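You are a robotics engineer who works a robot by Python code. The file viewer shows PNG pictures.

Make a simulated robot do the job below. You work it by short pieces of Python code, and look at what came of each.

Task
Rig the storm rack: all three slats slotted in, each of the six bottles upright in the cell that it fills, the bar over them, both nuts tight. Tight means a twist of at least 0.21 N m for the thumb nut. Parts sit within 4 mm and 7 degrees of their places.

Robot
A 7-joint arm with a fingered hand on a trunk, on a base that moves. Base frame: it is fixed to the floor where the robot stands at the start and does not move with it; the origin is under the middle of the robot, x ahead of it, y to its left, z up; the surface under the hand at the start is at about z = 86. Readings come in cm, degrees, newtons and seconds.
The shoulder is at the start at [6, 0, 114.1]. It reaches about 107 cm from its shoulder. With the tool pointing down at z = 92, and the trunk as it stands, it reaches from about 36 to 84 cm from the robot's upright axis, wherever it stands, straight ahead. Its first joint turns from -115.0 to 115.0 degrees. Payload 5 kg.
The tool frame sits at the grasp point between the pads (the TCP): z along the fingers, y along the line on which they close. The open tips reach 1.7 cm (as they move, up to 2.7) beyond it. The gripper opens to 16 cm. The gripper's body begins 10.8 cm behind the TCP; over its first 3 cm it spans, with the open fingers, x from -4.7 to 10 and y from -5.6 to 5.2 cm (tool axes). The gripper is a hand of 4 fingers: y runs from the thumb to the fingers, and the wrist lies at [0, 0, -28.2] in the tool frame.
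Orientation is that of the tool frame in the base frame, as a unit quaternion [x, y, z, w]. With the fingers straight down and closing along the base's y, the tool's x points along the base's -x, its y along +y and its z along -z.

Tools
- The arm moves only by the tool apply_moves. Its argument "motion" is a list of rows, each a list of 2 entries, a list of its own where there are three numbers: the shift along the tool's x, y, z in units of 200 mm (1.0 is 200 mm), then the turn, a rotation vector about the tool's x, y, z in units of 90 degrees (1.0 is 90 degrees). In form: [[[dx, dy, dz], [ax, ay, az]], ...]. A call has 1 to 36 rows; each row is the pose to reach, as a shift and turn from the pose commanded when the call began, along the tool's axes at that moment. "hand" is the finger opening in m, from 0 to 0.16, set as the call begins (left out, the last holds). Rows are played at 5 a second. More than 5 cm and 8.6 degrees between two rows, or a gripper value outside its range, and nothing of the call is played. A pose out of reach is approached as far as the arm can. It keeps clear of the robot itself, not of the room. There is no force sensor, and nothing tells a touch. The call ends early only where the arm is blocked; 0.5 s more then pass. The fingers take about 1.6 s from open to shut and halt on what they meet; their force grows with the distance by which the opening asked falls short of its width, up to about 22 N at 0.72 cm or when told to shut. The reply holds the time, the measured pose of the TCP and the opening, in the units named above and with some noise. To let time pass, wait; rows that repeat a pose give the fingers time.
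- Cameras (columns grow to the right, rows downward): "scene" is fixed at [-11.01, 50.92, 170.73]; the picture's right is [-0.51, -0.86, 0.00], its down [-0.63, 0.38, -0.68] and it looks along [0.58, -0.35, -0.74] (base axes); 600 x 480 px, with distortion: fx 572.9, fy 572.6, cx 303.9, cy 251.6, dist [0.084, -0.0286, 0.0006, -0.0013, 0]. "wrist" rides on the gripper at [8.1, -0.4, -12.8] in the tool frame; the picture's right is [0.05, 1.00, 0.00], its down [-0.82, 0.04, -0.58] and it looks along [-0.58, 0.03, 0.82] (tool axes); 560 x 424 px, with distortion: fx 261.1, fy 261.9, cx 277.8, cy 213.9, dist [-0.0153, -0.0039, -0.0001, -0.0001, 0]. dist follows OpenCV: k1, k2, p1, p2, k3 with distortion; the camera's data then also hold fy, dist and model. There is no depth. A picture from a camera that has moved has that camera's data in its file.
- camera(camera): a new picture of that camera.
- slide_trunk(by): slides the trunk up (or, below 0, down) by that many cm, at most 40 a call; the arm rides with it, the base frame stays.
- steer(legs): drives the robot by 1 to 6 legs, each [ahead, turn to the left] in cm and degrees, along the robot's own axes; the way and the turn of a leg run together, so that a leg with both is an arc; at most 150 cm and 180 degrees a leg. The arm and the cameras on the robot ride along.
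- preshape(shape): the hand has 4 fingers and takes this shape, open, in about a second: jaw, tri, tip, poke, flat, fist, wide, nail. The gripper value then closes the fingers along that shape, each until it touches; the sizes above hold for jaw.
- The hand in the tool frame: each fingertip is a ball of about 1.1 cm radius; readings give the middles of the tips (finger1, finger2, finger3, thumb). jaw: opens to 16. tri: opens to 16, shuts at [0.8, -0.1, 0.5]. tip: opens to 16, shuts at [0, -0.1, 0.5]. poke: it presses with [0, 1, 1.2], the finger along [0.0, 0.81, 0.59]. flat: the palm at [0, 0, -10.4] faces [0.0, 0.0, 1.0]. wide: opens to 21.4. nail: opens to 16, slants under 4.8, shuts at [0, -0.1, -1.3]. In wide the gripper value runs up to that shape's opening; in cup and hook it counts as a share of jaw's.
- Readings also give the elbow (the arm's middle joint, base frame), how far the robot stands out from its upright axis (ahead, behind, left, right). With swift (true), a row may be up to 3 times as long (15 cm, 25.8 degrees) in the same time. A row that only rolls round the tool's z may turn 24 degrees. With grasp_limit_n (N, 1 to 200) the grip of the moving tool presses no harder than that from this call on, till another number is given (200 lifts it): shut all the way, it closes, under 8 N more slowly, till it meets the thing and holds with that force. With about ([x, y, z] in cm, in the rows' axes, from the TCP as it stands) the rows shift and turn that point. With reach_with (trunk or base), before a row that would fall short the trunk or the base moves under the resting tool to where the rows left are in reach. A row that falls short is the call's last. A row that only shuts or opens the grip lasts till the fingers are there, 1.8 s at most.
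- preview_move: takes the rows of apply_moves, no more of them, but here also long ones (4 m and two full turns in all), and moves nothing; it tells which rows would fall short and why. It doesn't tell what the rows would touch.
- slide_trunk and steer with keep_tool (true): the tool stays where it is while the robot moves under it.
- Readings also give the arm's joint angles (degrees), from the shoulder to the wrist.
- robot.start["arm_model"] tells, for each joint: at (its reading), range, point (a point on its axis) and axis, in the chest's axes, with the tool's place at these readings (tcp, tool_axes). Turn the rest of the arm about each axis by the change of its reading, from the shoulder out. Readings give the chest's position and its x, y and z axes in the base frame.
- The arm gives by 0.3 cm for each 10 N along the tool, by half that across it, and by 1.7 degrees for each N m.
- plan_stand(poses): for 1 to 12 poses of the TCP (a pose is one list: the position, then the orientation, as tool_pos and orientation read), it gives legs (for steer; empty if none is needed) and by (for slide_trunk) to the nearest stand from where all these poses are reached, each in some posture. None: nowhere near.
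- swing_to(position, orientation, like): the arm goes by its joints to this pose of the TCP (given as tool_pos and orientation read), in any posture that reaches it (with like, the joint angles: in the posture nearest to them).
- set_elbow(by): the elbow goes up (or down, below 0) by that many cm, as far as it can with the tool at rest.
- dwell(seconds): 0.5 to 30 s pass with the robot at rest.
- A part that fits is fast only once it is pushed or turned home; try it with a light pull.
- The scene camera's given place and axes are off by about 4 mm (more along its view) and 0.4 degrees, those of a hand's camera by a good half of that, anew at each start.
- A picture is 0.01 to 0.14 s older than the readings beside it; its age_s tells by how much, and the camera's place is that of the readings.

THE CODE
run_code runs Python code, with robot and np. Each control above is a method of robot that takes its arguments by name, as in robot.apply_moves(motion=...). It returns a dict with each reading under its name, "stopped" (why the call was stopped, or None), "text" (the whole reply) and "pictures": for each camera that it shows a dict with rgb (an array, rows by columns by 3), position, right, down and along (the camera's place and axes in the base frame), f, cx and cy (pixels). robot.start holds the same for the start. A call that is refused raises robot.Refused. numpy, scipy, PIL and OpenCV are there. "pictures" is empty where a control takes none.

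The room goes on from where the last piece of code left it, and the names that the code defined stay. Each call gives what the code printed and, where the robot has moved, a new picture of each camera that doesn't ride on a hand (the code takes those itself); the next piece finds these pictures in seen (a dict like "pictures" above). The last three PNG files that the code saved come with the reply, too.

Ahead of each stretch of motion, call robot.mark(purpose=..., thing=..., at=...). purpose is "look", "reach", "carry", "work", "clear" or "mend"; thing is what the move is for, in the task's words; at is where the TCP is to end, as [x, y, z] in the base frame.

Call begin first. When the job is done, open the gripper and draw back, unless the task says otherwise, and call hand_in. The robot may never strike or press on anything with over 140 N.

Request:
begin()

```text
The code runs in /workdir/runs/start0.
time: 0.0
tool_pos: [45.29, 23.65, 122.83]
orientation: [0.0, 1.0, 0.0, -0.001]
width: 16.0
shape: jaw
fingertips: [[3.08, 9.0, 0.73], [0.07, 9.03, 0.74], [-3.04, 9.01, 0.7], [0.02, -9.19, 0.44]]
joint angles: [-24.3, 3.6, 7.2, 94.8, -30.3, 97.9, -88.3]
elbow: [11.57, 3.39, 152.44]
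trunk travel left (down, up): [-75.0, 24.0]
robot x, y, heading: [-0.02, -0.11, 0.0]
stands out: [50.4, 30.2, 34.5, 34.5]
chest position: [-0.01, 0.0, 114.49]
chest axes: [[1.0, 0.0, 0.0], [0.0, 1.0, -0.0001], [0.0, 0.0001, 1.0]]
at 0 s; pictures: scene
```

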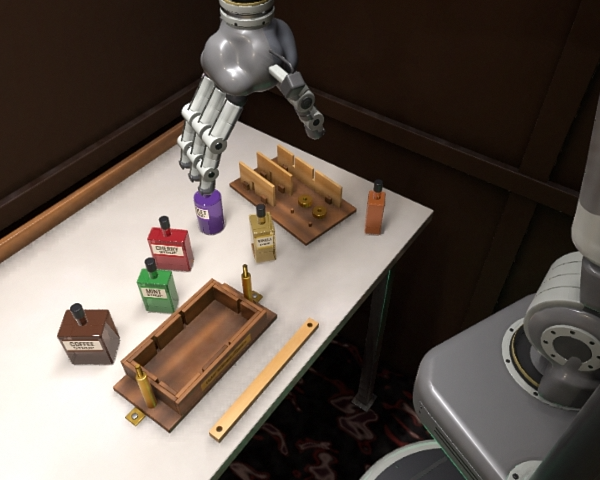

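```python
import numpy as np, cv2, json
from PIL import Image
print(robot.start.keys())
print(robot.start['text'])
print(json.dumps(robot.start['arm_model'],default=lambda o:o.tolist()))
r=robot.camera(camera='scene'); print(r['text']); S0=r['pictures']['scene']
print({k:v for k,v in S0.items() if k!='rgb'})
r=robot.camera(camera='wrist'); print(r['text']); W0=r['pictures']['wrist']
print({k:v for k,v in W0.items() if k!='rgb'})
def up(img,name,box=None,s=3):
    if box: img=img[box[1]:box[3],box[0]:box[2]]
    Image.fromarray(cv2.resize(img,None,fx=s,fy=s,interpolation=cv2.INTER_CUBIC)).save(name)
up(S0['rgb'],'a.png',(40,130,420,460),4)
up(W0['rgb'],'b.png',None,2.5)
```

```text
dict_keys(['stopped', 'text', 'time', 'tool_pos', 'orientation', 'width', 'shape', 'fingertips', 'joint angles', 'elbow', 'trunk travel left (down, up)', 'robot x, y, heading', 'stands out', 'chest position', 'chest axes', 'pictures', 'arm_model'])
time: 0.0
tool_pos: [45.29, 23.65, 122.83]
orientation: [0.0, 1.0, 0.0, -0.001]
width: 16.0
shape: jaw
fingertips: [[3.08, 9.0, 0.73], [0.07, 9.03, 0.74], [-3.04, 9.01, 0.7], [0.02, -9.19, 0.44]]
joint angles: [-24.3, 3.6, 7.2, 94.8, -30.3, 97.9, -88.3]
elbow: [11.57, 3.39, 152.44]
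trunk travel left (down, up): [-75.0, 24.0]
robot x, y, heading: [-0.02, -0.11, 0.0]
stands out: [50.4, 30.2, 34.5, 34.5]
chest position: [-0.01, 0.0, 114.49]
chest axes: [[1.0, 0.0, 0.0], [0.0, 1.0, -0.0001], [0.0, 0.0001, 1.0]]
{"at": [-24.28, 3.64, 7.23, 94.82, -30.35, 97.94, -88.33], "range": [[-112.0, 112.0], [-18.0, 155.0], [-147.0, 147.0], [2.0, 147.0], [-164.0, 164.0], [-164.0, 164.0], [-172.0, 172.0]], "point": [[6.0, -0.01, -10.39], [6.0, -0.01, -0.39], [6.67, 0.29, 11.19], [11.6, 3.06, 37.97], [22.72, 9.84, 40.03], [45.25, 23.68, 36.11], [45.25, 23.68, 29.11]], "axis": [[0.0, 0.0001, -1.0], [-0.4111, 0.9116, 0.0001], [0.0579, 0.026, 0.998], [-0.5223, 0.8527, 0.0081], [0.8429, 0.5177, -0.1467], [-0.0253, 0.8656, -0.5001], [-0.0001, 0.0001, -1.0]], "slides": [false, false, false, false, false, false, false], "tcp": [45.25, 23.69, 7.94], "tool_axes": [[-1.0, 0.0, 0.0001], [0.0, 1.0, 0.0001], [-0.0001, 0.0001, -1.0]]}
taken
{'position': array([-11.01,  50.92, 170.73]), 'right': array([-0.5129, -0.8584,  0.    ]), 'down': array([-0.6324,  0.3778, -0.6763]), 'along': array([ 0.5806, -0.3469, -0.7366]), 'f': 572.9, 'cx': 303.9, 'cy': 251.6, 'fy': 572.6, 'dist': array([ 0.084 , -0.0286,  0.0006, -0.0013,  0.    ]), 'model': 'radial', 'age_s': 0.051}
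taken
{'position': array([ 37.15,  23.41, 135.75]), 'right': array([-5.200e-02,  9.987e-01,  6.000e-04]), 'down': array([0.8159, 0.0422, 0.5767]), 'along': array([ 0.5759,  0.0304, -0.817 ]), 'f': 261.1, 'cx': 277.8, 'cy': 213.9, 'fy': 261.9, 'dist': array([-0.0153, -0.0039, -0.0001, -0.0001,  0.    ]), 'model': 'radial', 'age_s': 0.035}
at 0 s; pictures: a.png, b.png
```

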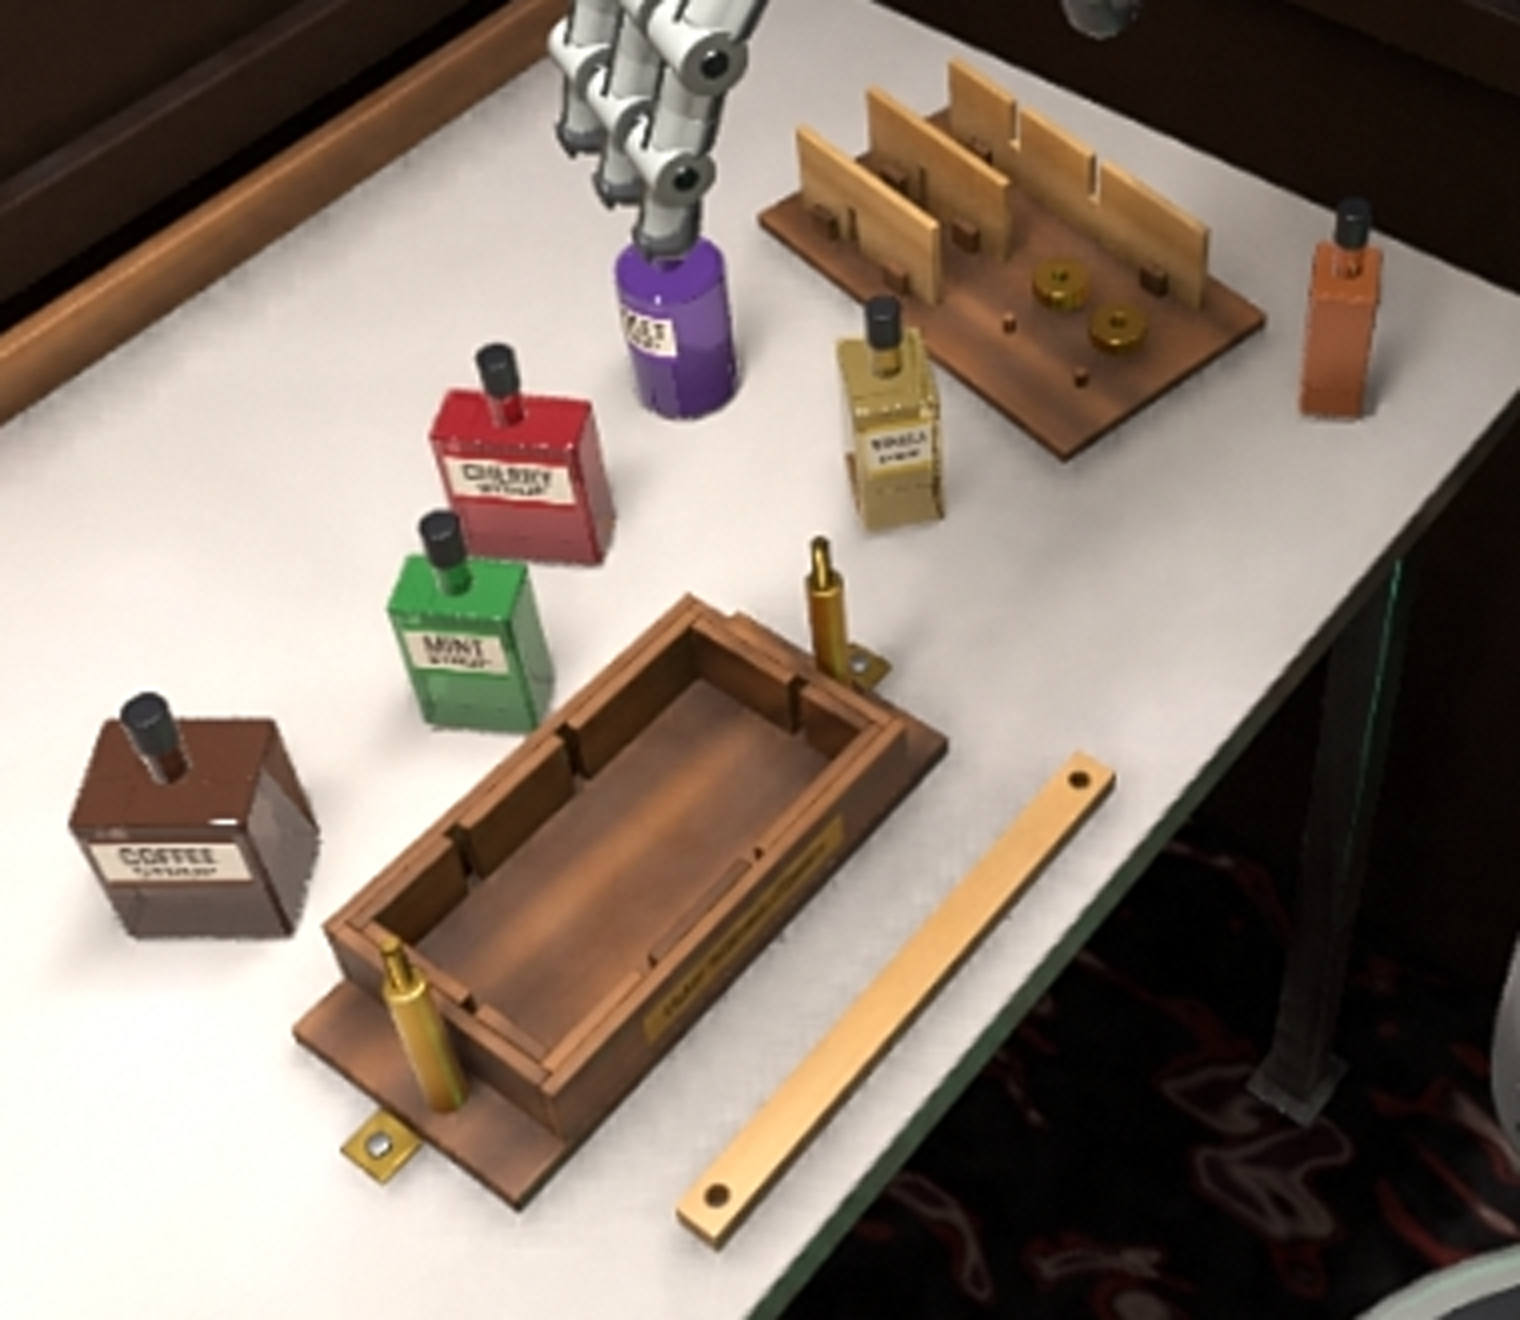

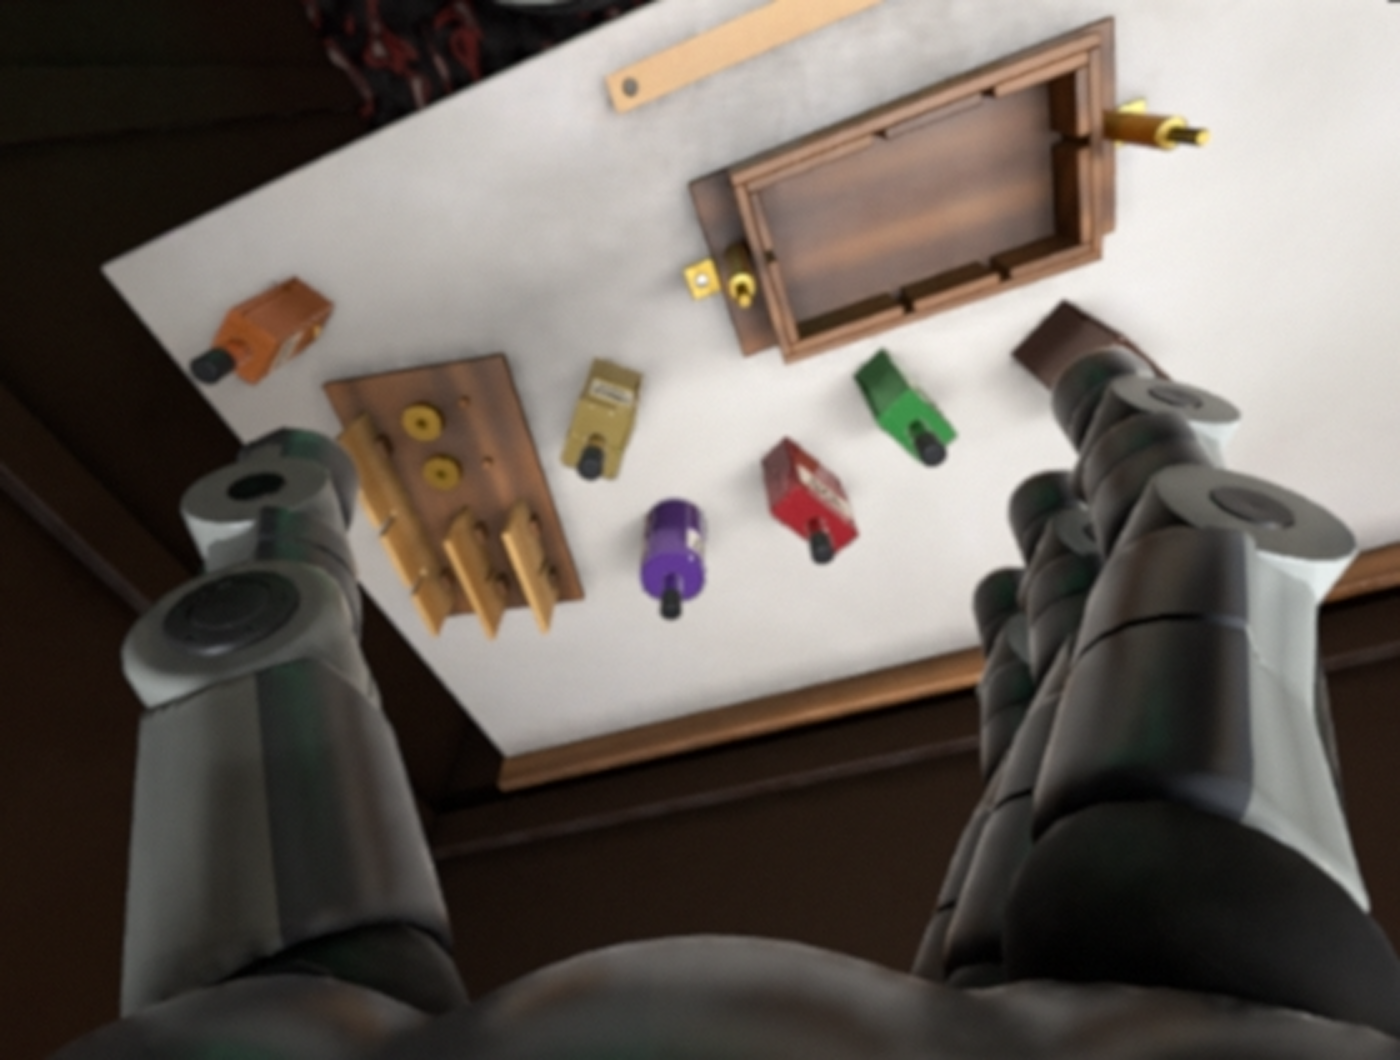

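```python
from scipy.spatial.transform import Rotation as Rot
from scipy.optimize import least_squares
def grab(cam,n=6):
    acc=None
    ps=[]
    for i in range(n):
        p=robot.camera(camera=cam)['pictures'][cam]; ps.append(p)
    q=dict(ps[-1]); q['rgb']=np.clip(np.mean([p['rgb'].astype(float) for p in ps],0)+.5,0,255).astype(np.uint8)
    for k in ['position','right','down','along']:
        q[k]=np.mean([p[k] for p in ps],0)
    return q
def camR(c):
    R=np.array([c['right'],c['down'],c['along']]); u,s,vt=np.linalg.svd(R); return u@vt
def Kof(c): return np.array([[c['f'],0,c['cx']],[0,c['fy'],c['cy']],[0,0,1]])
def proj(c,P):
    P=np.atleast_2d(np.array(P,float)); X=(P-c['position'])@camR(c).T
    x=X[:,0]/X[:,2]; y=X[:,1]/X[:,2]; k1,k2,p1,p2,k3=c['dist']; r2=x*x+y*y
    d=1+k1*r2+k2*r2*r2+k3*r2**3
    xd=x*d+2*p1*x*y+p2*(r2+2*x*x); yd=y*d+p1*(r2+2*y*y)+2*p2*x*y
    return np.stack([c['f']*xd+c['cx'],c['fy']*yd+c['cy']],1)
def ray(c,uv):
    n=cv2.undistortPoints(np.array(uv,float).reshape(-1,1,2),Kof(c),np.array(c['dist'],float)).reshape(2)
    d=camR(c).T@np.array([n[0],n[1],1]); return d/np.linalg.norm(d)
def onz(c,uv,z):
    d=ray(c,uv); return c['position']+d*(z-c['position'][2])/d[2]
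def tri(obs):
    A=np.zeros((3,3)); b=np.zeros(3)
    for c,uv in obs:
        d=ray(c,uv); M=np.eye(3)-np.outer(d,d); A+=M; b+=M@c['position']
    P=np.linalg.solve(A,b)
    return P,[np.round(proj(c,P)[0]-uv,1).tolist() for c,uv in obs]
def zoom(c,box,s,name,pts=None,lines=None,gamma=1.0,tick=10):
    img=c['rgb']; x0,y0,x1,y1=box
    im=cv2.resize(img[y0:y1,x0:x1],None,fx=s,fy=s,interpolation=cv2.INTER_CUBIC)
    if gamma!=1: im=(255*(im/255.)**gamma).astype(np.uint8)
    im=np.ascontiguousarray(im)
    f=lambda u,v:(int(round((u-x0+.5)*s-.5)),int(round((v-y0+.5)*s-.5)))
    for u in range((x0//tick+1)*tick,x1,tick):
        p=f(u,y0); cv2.line(im,(p[0],0),(p[0],8),(0,160,255),1); cv2.putText(im,str(u),(p[0]-12,20),0,.38,(0,160,255),1)
    for v in range((y0//tick+1)*tick,y1,tick):
        p=f(x0,v); cv2.line(im,(0,p[1]),(8,p[1]),(0,160,255),1); cv2.putText(im,str(v),(10,p[1]+4),0,.38,(0,160,255),1)
    if lines is not None:
        for a,b in lines:
            t=np.linspace(0,1,8)[:,None]; uv=proj(c,np.array(a)*(1-t)+np.array(b)*t)
            for i in range(7): cv2.line(im,f(*uv[i]),f(*uv[i+1]),(0,255,255),1,cv2.LINE_AA)
    if pts is not None:
        for uv in proj(c,pts): cv2.drawMarker(im,f(*uv),(0,255,0),cv2.MARKER_CROSS,9,1)
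    Image.fromarray(im).save(name)
np.set_printoptions(precision=2,suppress=True,linewidth=150)
S0=grab('scene',10); W0=grab('wrist',10)
zoom(S0,(100,250,330,450),6,'a.png',gamma=.8)
zoom(W0,(230,0,500,160),6,'b.png',gamma=.8)
zoom(S0,(220,135,400,270),8,'c.png',gamma=.8)
```

```text
at 0 s; pictures: a.png, b.png, c.png
```

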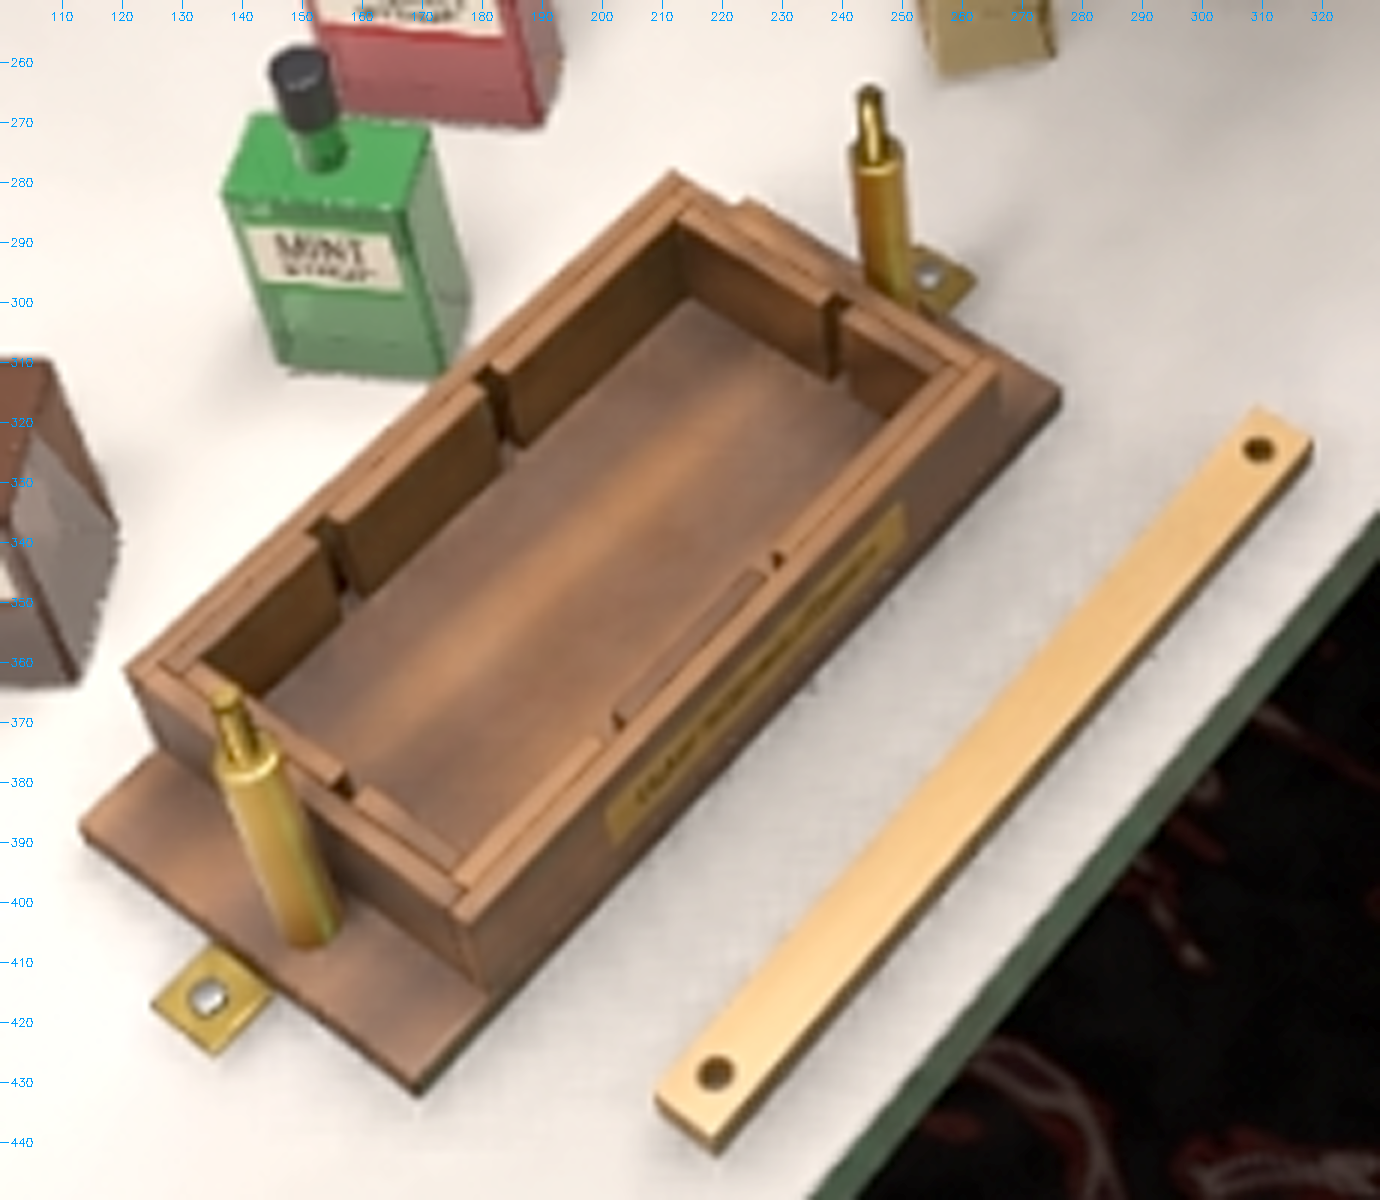

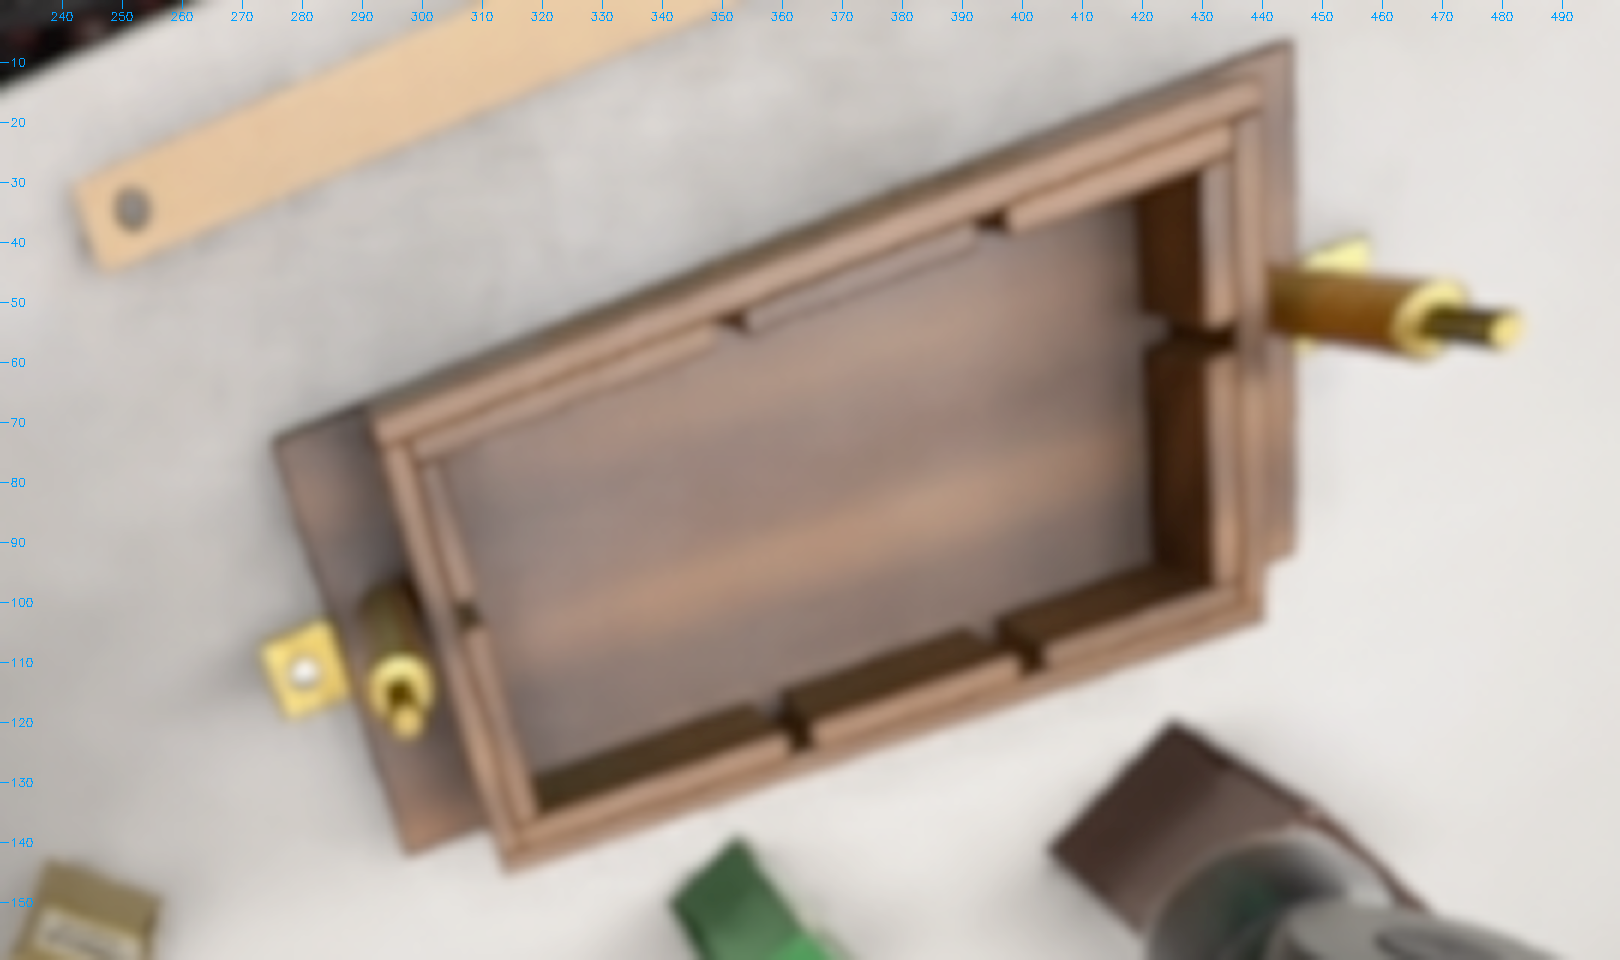

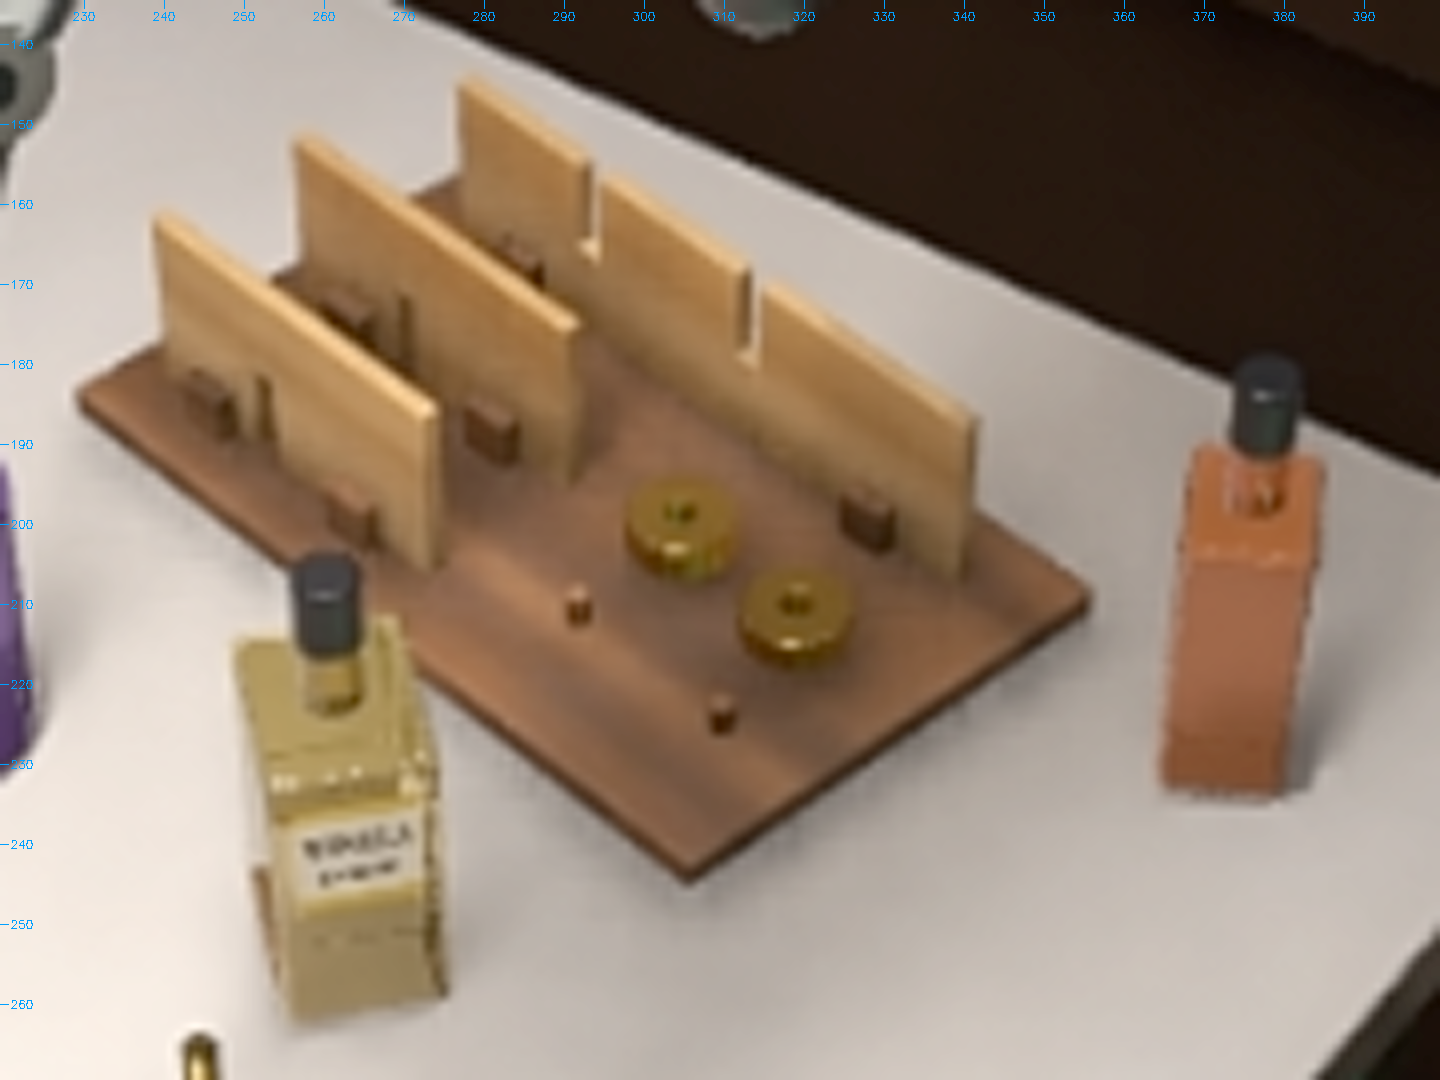

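```python
zoom(W0,(60,90,270,270),7,'a.png',gamma=.8)
zoom(W0,(210,110,480,270),6,'b.png',gamma=.8)
zoom(S0,(45,170,290,380),6,'c.png',gamma=.8)
```

```text
at 0 s; pictures: a.png, b.png, c.png
```

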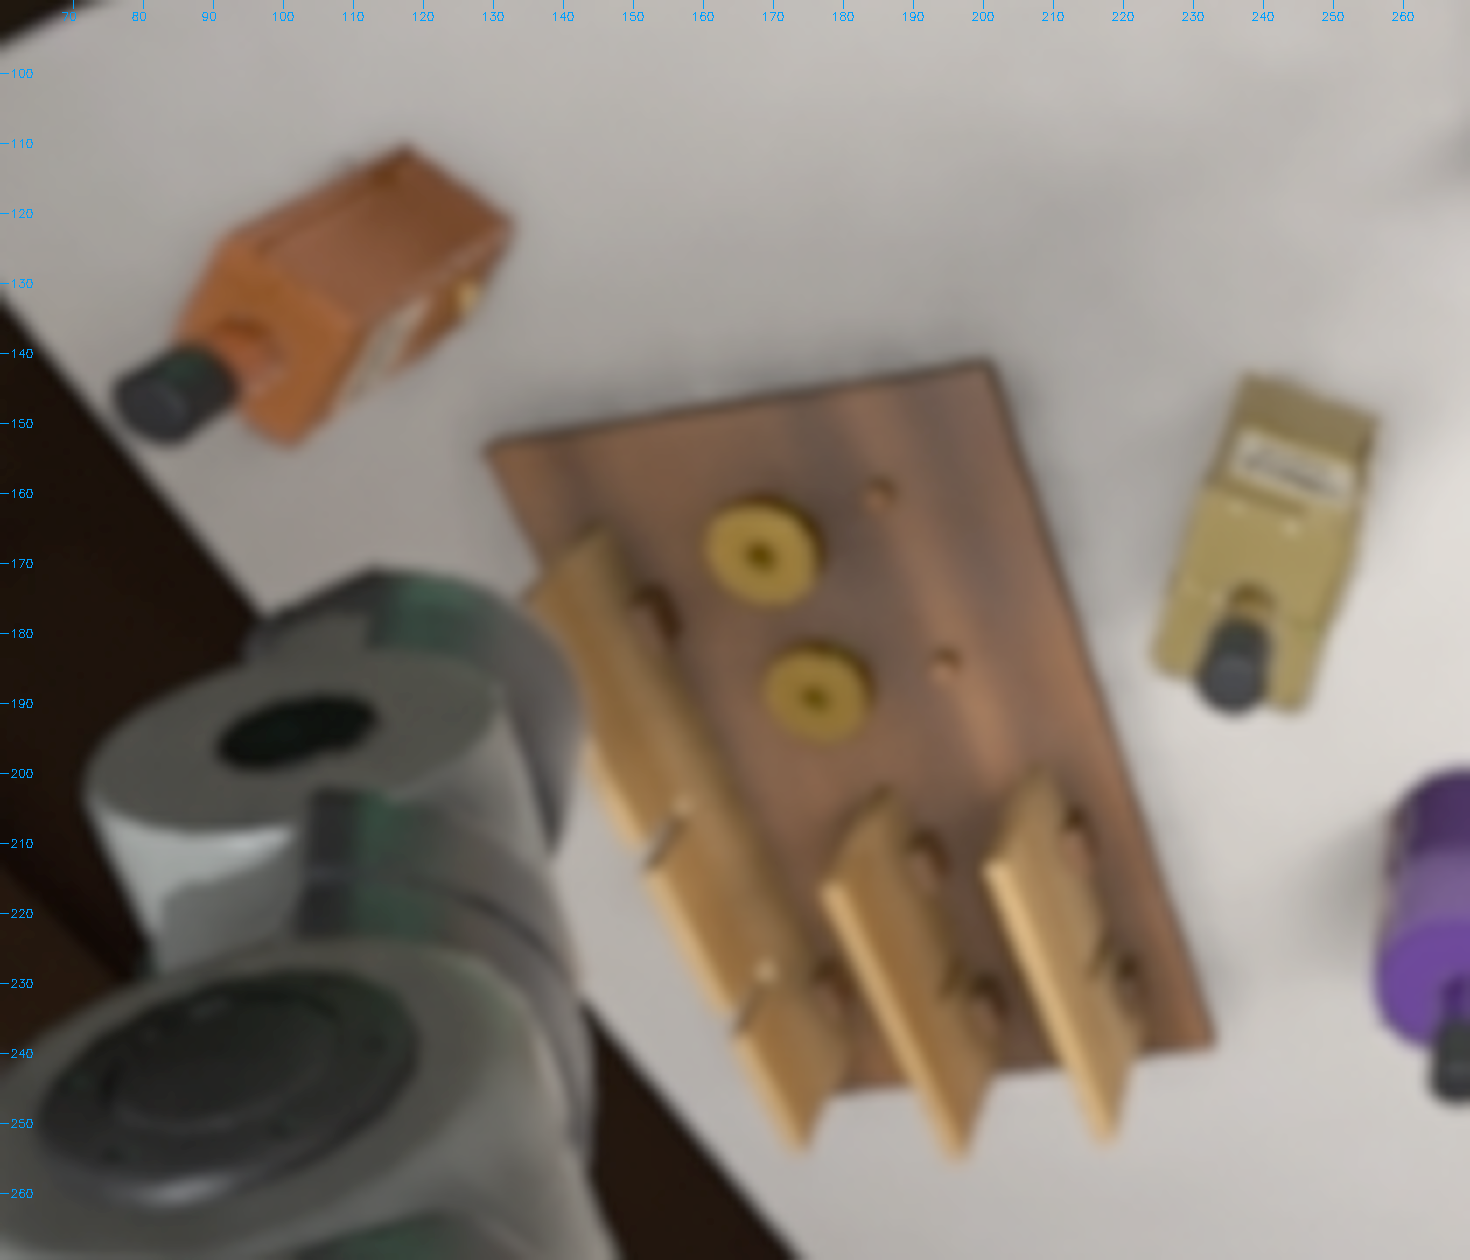

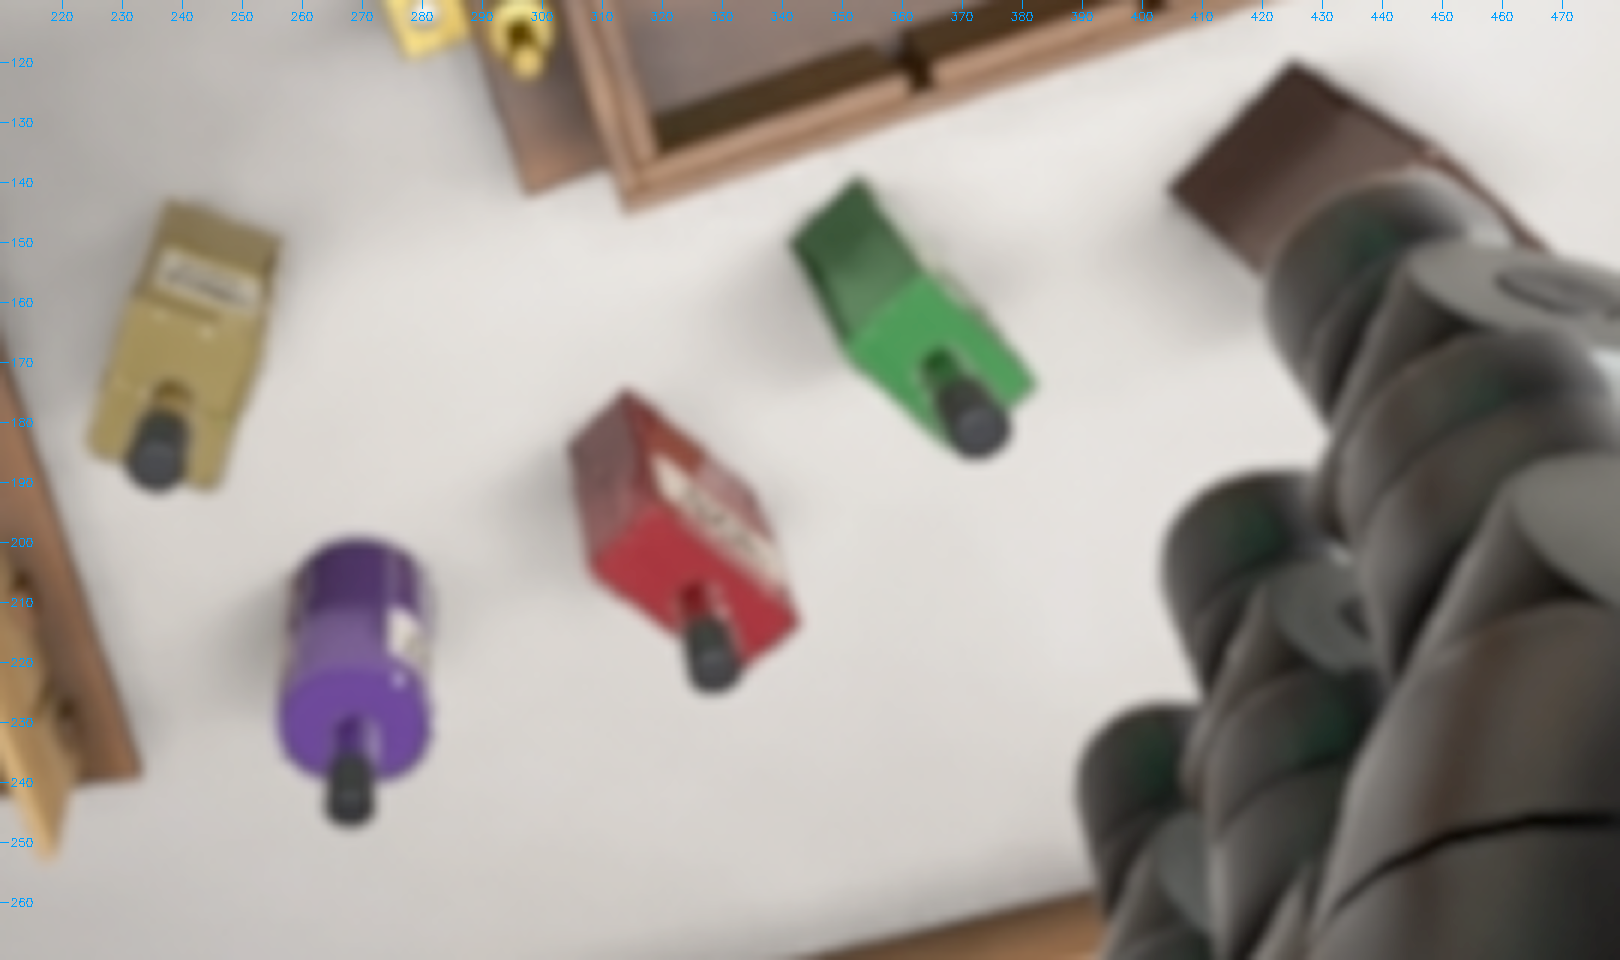

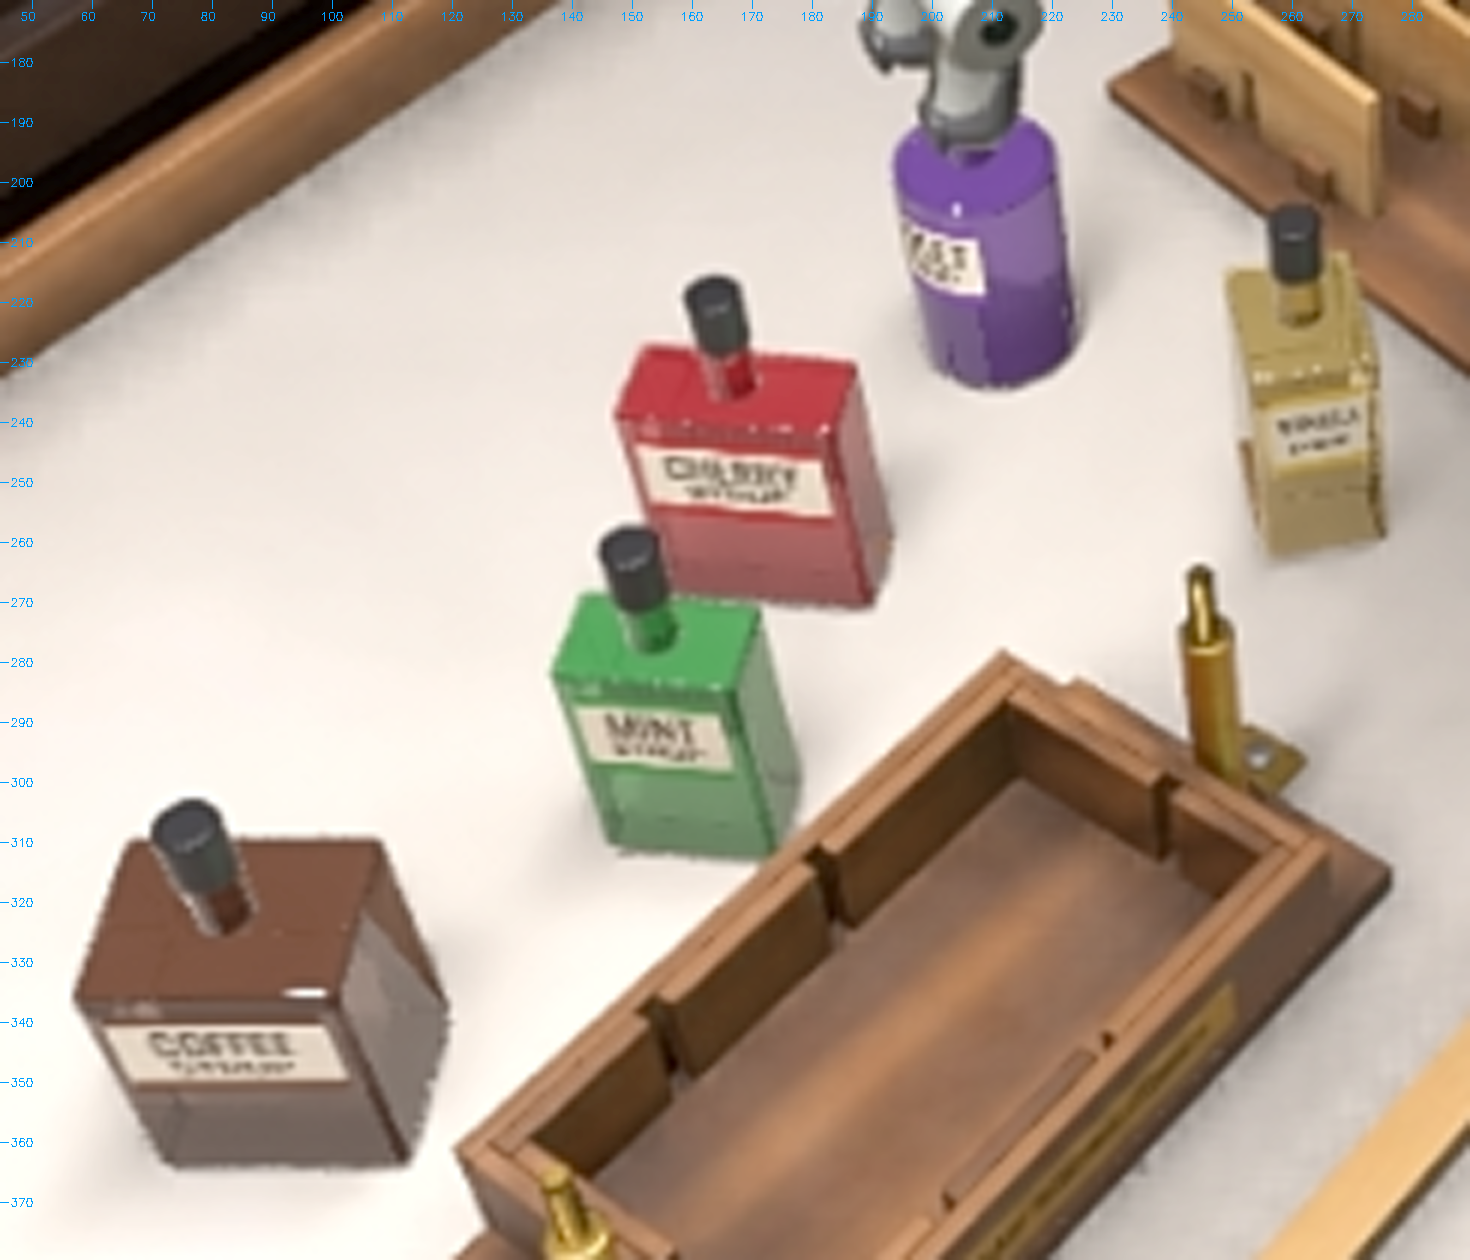

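```python
def Z(x0,y0,s): return lambda X,Y:np.array([x0+(X+.5)/s-.5,y0+(Y+.5)/s-.5])
sa=Z(100,250,6); wa=Z(230,0,6); sc=Z(220,135,8); wb=Z(60,90,7); wc=Z(210,110,6); sd=Z(45,170,6)
F={
'rimFR':(sa(675,169),wa(505,877)),
'rimFL':(sa(123,668),wa(1265,622)),
'rimNL':(sa(470,922),wa(1262,78)),
'rimNR':(sa(999,366),wa(370,422)),
'baseNR':(sa(1063,390),wa(274,440)),
'baseNL':(sa(417,1085),wa(1294,38)),
'baseFL':(sa(78,824),wa(1297,551)),
'baseFR':(sa(748,197),wa(406,857)),
'screwR':(sa(928,275),wa(303,672)),
'studR':(sa(870,94),wa(406,722)),
'studL':(sa(226,698),wa(1504,328)),
'shR':(sa(876,154),wa(401,687)),
'shL':(sa(247,759),wa(1430,318)),
'barholeR':(sa(1258,449),wa(132,209)),
'slotR':(sa(837,304),wa(467,615)),
'slotL':(sa(346,789),wa(1220,338)),
'slotF1':(sa(492,376),wa(799,738)),
'slotF2':(sa(325,527),wa(1032,660)),
'slotN1':(sa(773,564),wa(732,323)),
'slotN2':(sa(612,727),wa(990,222)),
'trayA':(sc(688,873),wb(992,360)),
'trayB':(sc(1092,592),wb(484,448)),
'trayC':(sc(77,394),wb(1217,1045)),
'nut1':(sc(796,603),wb(760,556)),
'nut2':(sc(680,512),wb(815,697)),
's1a':(sc(430,412),wb(993,872)),
's1b':(sc(160,216),wb(1108,1142)),
's2a':(sc(572,326),wb(832,889)),
's2b':(sc(302,137),wb(959,1157)),
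's3b':(sc(466,80),wb(802,1152)),
's3n1':(sc(757,277),wb(650,860)),
's3n2':(sc(596,168),wb(735,1025)),
'capO':(sc(1268,374),wb(155,405)),
'capV':(sc(325,573),wb(1232,682)),
'capC':(sd(714,294),wc(713,668)),
'capM':(sd(629,546),wc(977,428)),
'mint1':(sd(733,686),wc(926,272)),
'mint2':(sd(762,605),wc(847,352)),
'mint3':(sd(552,676),wc(1039,383)),
'mintb':(sd(775,859),wc(860,175)),
'ch1':(sd(833,427),wc(652,505)),
'ch2':(sd(858,362),wc(589,571)),
'ch3':(sd(614,412),wc(801,624)),
'chb':(sd(873,608),wc(627,386)),
'cofb':(sd(410,1167),wc(1295,59)),
'cofb2':(sd(451,1012),wc(1167,190)),
}
T={}
for k,(a,b) in F.items():
    P,e=tri([(S0,a),(W0,b)]); T[k]=P; print(k,P,e)
```

```text
rimFR [53.63 30.87 91.95] [[2.4, 0.9], [1.7, 2.0]]
rimFL [45.55 50.33 91.76] [[2.6, 1.4], [1.5, 2.3]]
rimNL [34.03 45.41 92.05] [[2.3, 0.7], [1.6, 2.1]]
rimNR [42.1  26.08 92.36] [[2.9, 0.2], [2.7, 2.2]]
baseNR [43.04 23.7  88.5 ] [[2.5, 0.1], [2.3, 1.7]]
baseNL [32.9  47.93 87.97] [[2.3, 0.7], [1.5, 2.0]]
baseFL [44.34 52.83 87.88] [[2.6, 1.3], [1.5, 2.2]]
baseFR [54.6  28.38 88.09] [[2.7, 0.8], [1.9, 2.1]]
screwR [49.21 24.89 87.91] [[2.9, 0.4], [2.4, 2.0]]
studR [47.36 26.96 99.28] [[2.6, 0.6], [2.4, 2.3]]
studL [38.28 48.58 99.06] [[2.7, 1.3], [1.9, 2.8]]
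shR [47.21 27.01 96.9 ] [[2.8, 0.6], [2.5, 2.3]]
shL [38.27 48.64 96.38] [[2.6, 1.1], [1.7, 2.5]]
barholeR [38.03 20.   89.02] [[2.7, -0.3], [2.8, 1.8]]
slotR [46.5  28.98 92.15] [[2.9, 0.6], [2.3, 2.3]]
slotL [39.18 46.62 91.76] [[2.9, 1.1], [1.9, 2.6]]
slotF1 [49.25 38.47 91.99] [[2.6, 1.1], [1.7, 2.3]]
slotF2 [46.86 44.28 91.97] [[2.7, 1.3], [1.7, 2.4]]
slotN1 [39.51 34.47 92.21] [[2.4, 0.5], [1.9, 2.1]]
slotN2 [37.18 40.14 92.08] [[2.8, 0.8], [2.1, 2.5]]
trayA [54.56 10.83 89.41] [[2.4, -0.3], [2.5, 1.1]]
trayB [56.86 -2.36 90.76] [[1.5, -0.9], [2.2, 0.1]]
trayC [79.84 15.16 87.42] [[2.5, 1.5], [1.5, 2.1]]
nut1 [59.06  4.97 92.08] [[2.4, -0.7], [2.9, 0.7]]
nut2 [63.22  5.78 92.23] [[2.7, -0.5], [2.9, 0.9]]
s1a [67.71 10.47 94.07] [[2.7, 0.3], [2.4, 1.5]]
s1b [79.68 12.28 92.54] [[2.3, 1.5], [1.4, 2.1]]
s2a [67.07  6.67 95.86] [[2.6, -0.2], [2.7, 1.0]]
s2b [79.54  7.86 93.6 ] [[2.8, 1.2], [1.9, 2.1]]
s3b [77.09  4.1  95.87] [[2.7, 0.4], [2.4, 1.4]]
s3n1 [65.35  2.49 97.  ] [[1.7, -0.6], [2.2, 0.2]]
s3n2 [70.69  3.87 97.33] [[2.4, -0.4], [2.7, 0.7]]
capO [ 51.34  -2.3  101.93] [[0.5, -0.5], [1.2, -0.2]]
capV [57.97 18.28 99.96] [[2.9, 0.7], [2.7, 2.2]]
capC [65.12 34.23 98.43] [[2.3, 2.1], [1.3, 2.8]]
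capM [56.59 39.98 98.71] [[2.8, 2.0], [1.7, 3.0]]
mint1 [53.61 38.83 95.12] [[2.5, 1.4], [1.5, 2.4]]
mint2 [56.   37.06 95.23] [[2.0, 1.2], [1.2, 2.0]]
mint3 [56.94 43.04 94.73] [[2.1, 1.5], [1.2, 2.1]]
mintb [53.68 38.95 87.04] [[2.4, 1.1], [1.4, 2.0]]
ch1 [61.64 32.42 94.92] [[2.7, 1.7], [1.6, 2.7]]
ch2 [64.09 30.71 94.79] [[2.0, 1.4], [1.2, 2.0]]
ch3 [66.   37.86 94.55] [[2.1, 1.8], [1.1, 2.3]]
chb [61.53 32.53 86.85] [[2.1, 1.1], [1.3, 1.8]]
cofb [49.32 51.58 86.74] [[1.7, 1.0], [0.9, 1.5]]
cofb2 [53.64 48.97 86.78] [[1.8, 1.1], [1.0, 1.6]]
at 0 s; pictures: none, as the robot has not moved
```

```python
AM=robot.start['arm_model']
def fk(q,chest=np.array([0,0,114.49]),all=False):
    R=np.eye(3); t=np.zeros(3); pts=[]
    for i in range(7):
        p=np.array(AM['point'][i]); a=np.array(AM['axis'][i]); a=a/np.linalg.norm(a)
        pts.append(R@p+t+chest)
        Ri=Rot.from_rotvec(a*np.radians(q[i]-AM['at'][i])).as_matrix()
        t=R@(p-Ri@p)+t; R=R@Ri
    P=R@np.array(AM['tcp'])+t+chest; RR=R@np.array(AM['tool_axes']).T
    return (P,RR,pts) if all else (P,RR)
R0=np.array([[-1,0,0],[0,1,0],[0,0,-1.]])
def Rz(a): return Rot.from_euler('z',a,degrees=True).as_matrix()
def Rpsi(psi): return Rz(psi)@R0
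def ik(P,R,q0,w=1e-3):
    q0=np.array(q0,float)
    def f(q):
        p,r=fk(q); return np.r_[p-P,Rot.from_matrix(r@R.T).as_rotvec()*30,w*(q-q0)]
    s=least_squares(f,q0); return s.x,np.linalg.norm(s.fun[:6])
q=np.array(AM['at'])
def track(q,way,n=10):
    for (Pa,a),(Pb,b) in zip(way[:-1],way[1:]):
        for t in np.linspace(0,1,n+1)[1:]:
            q,e=ik(np.array(Pa)*(1-t)+np.array(Pb)*t,Rpsi(a*(1-t)+b*t),q)
        print(Pb,b,q,round(e,2))
    return q
track(q,[([45.3,23.7,122.8],0),([71,0,110],12),([71,0,93],12),([71,0,110],12),([43,38,110],112.6),([43,38,93],112.6)])

def adj(c,d):
    c=dict(c); R=Rot.from_rotvec(np.radians(d[3:6])).as_matrix()
    c['position']=c['position']+d[:3]
    for k in ['right','down','along']: c[k]=R@c[k]
    return c
names=list(F.keys())
groups=[['rimFR','rimFL','rimNL','rimNR','slotR','slotL','slotF1','slotF2','slotN1','slotN2'],['baseNR','baseNL','baseFL','baseFR'],['studR','studL'],['shR','shL'],['trayA','trayB','trayC'],['nut1','nut2'],['s1a','s1b','s2a','s2b','s3b','s3n1','s3n2'],['capO','capV','capC','capM'],['mint1','mint2','mint3','ch1','ch2','ch3'],['mintb','chb','cofb','cofb2']]
def res(x):
    cs=adj(S0,x[:6]); cw=adj(W0,x[6:12]); P=x[12:].reshape(-1,3); r=[x[:3]/.4,x[3:6]/.4,x[6:9]/.22,x[9:12]/.25]
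    r.append(((proj(cs,P)-[F[k][0] for k in names])/.4).ravel()); r.append(((proj(cw,P)-[F[k][1] for k in names])/.5).ravel())
    for g in groups:
        z=np.array([P[names.index(k),2] for k in g]); r.append((z-z.mean())/.05)
    return np.concatenate(r)
x0=np.r_[np.zeros(12),np.array([T[k] for k in names]).ravel()]
s=least_squares(res,x0,loss='soft_l1'); print(s.x[:12],s.cost)
P=s.x[12:].reshape(-1,3); cs=adj(S0,s.x[:6]); cw=adj(W0,s.x[6:12])
for k,p in zip(names,P): print(k,p,proj(cs,p)[0]-F[k][0],proj(cw,p)[0]-F[k][1])
```

```text
[71, 0, 110] 12 [  -0.66   35.75   -1.08   67.28  -26.7    91.89 -129.7 ] 0.0
[71, 0, 93] 12 [   0.05   44.17    0.1    78.54  -18.48   67.22 -120.32] 0.0
[71, 0, 110] 12 [  -0.65   35.75   -1.07   67.28  -26.7    91.89 -129.7 ] 0.0
[43, 38, 110] 112.6 [ -23.55   19.07   27.51   95.58  -32.17   80.01 -172.02] 0.0
[43, 38, 93] 112.6 [ -26.22   31.3    24.45  105.46  -31.65   54.69 -157.74] 0.0
[-0.16 -0.27 -0.04  0.06  0.22 -0.38  0.05  0.07  0.01 -0.02 -0.03  0.01] 21.006130651275978
rimFR [53.35 30.59 91.81] [-0.14 -0.13] [-0.1  -0.26]
rimFL [45.3  50.01 91.81] [0.13 0.03] [0.18 0.17]
rimNL [33.85 45.21 91.82] [-0.33 -0.  ] [-0.45 -0.24]
rimNR [41.96 25.8  91.81] [ 0.22 -0.1 ] [0.35 0.05]
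baseNR [42.94 23.38 87.78] [-0.06 -0.12] [ 0.   -0.15]
baseNL [32.71 47.73 87.79] [-0.17 -0.1 ] [-0.14 -0.24]
baseFL [44.14 52.56 87.8 ] [0.1  0.27] [-0.04  0.37]
baseFR [54.4  28.09 87.79] [ 0.07 -0.04] [0.14 0.02]
screwR [49.16 24.58 87.24] [0.24 0.03] [0.28 0.2 ]
studR [47.18 26.68 98.98] [-0.17 -0.23] [-0.07 -0.31]
studL [38.08 48.31 99.  ] [0.05 0.12] [-0.02  0.12]
shR [47.13 26.71 96.37] [-0.01  0.18] [-0.11  0.13]
shL [38.06 48.37 96.35] [ 0.   -0.09] [ 0.07 -0.06]
barholeR [37.91 19.61 88.08] [ 0.32 -0.02] [0.37 0.13]
slotR [46.33 28.72 91.8 ] [ 0.15 -0.13] [ 0.3 -0. ]
slotL [38.94 46.37 91.79] [ 0.24 -0.18] [0.76 0.08]
slotF1 [49.03 38.2  91.82] [-0.01  0.18] [-0.15  0.14]
slotF2 [46.65 44.01 91.83] [0.03 0.33] [-0.15  0.29]
slotN1 [39.34 34.24 91.81] [-0.24  0.01] [-0.31 -0.15]
slotN2 [36.99 39.93 91.82] [0.11 0.1 ] [0.06 0.16]
trayA [55.11  9.95 87.66] [0.01 0.02] [-0.    0.02]
trayB [58.28 -4.46 87.66] [ 0.15 -0.17] [ 0.28 -0.09]
trayC [79.09 14.92 87.66] [0.02 0.08] [-0.02  0.12]
nut1 [60.36  3.45 89.44] [ 0.27 -0.08] [0.42 0.05]
nut2 [64.83  4.21 89.44] [ 0.3  -0.02] [0.41 0.14]
s1a [68.15  9.77 92.99] [-0.04 -0.27] [ 0.07 -0.35]
s1b [78.66 12.14 92.99] [-0.15  0.02] [-0.23 -0.1 ]
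s2a [69.09  5.   92.99] [-0.02  0.05] [-0.05  0.05]
s2b [79.65  7.3  92.99] [-0.02  0.12] [-0.1   0.13]
s3b [79.61  2.24 92.99] [-0.17 -0.03] [-0.21 -0.17]
s3n1 [68.31 -0.13 92.99] [-0.28  0.06] [-0.4  -0.07]
s3n2 [74.41  1.14 92.99] [-0.08  0.07] [-0.15  0.03]
capO [52.7  -4.66 99.05] [-0.    0.27] [-0.1   0.21]
capV [58.23 17.77 99.05] [-0.01  0.27] [-0.14  0.22]
capC [64.23 33.87 99.04] [0.27 0.08] [0.33 0.41]
capM [56.07 39.6  99.04] [0.46 0.11] [0.51 0.7 ]
mint1 [53.29 38.51 95.14] [-0.04  0.13] [-0.15  0.07]
mint2 [55.72 36.72 95.14] [-0.39  0.05] [-0.84 -0.26]
mint3 [56.37 42.63 95.12] [ 0.   -0.37] [ 0.21 -0.29]
mintb [53.43 38.66 86.91] [-0.1   0.09] [-0.23 -0.  ]
ch1 [61.14 32.11 95.13] [0.21 0.16] [0.18 0.45]
ch2 [63.4  30.39 95.13] [-0.21 -0.15] [-0.19 -0.45]
ch3 [65.16 37.45 95.12] [ 0.11 -0.04] [0.2  0.07]
chb [61.1 32.2 86.9] [-0.22 -0.13] [-0.23 -0.43]
cofb [48.94 51.2  86.89] [-0.22 -0.28] [-0.13 -0.93]
cofb2 [53.26 48.58 86.9 ] [-0.25 -0.14] [-0.27 -0.58]
at 0 s; pictures: none, as the robot has not moved
```

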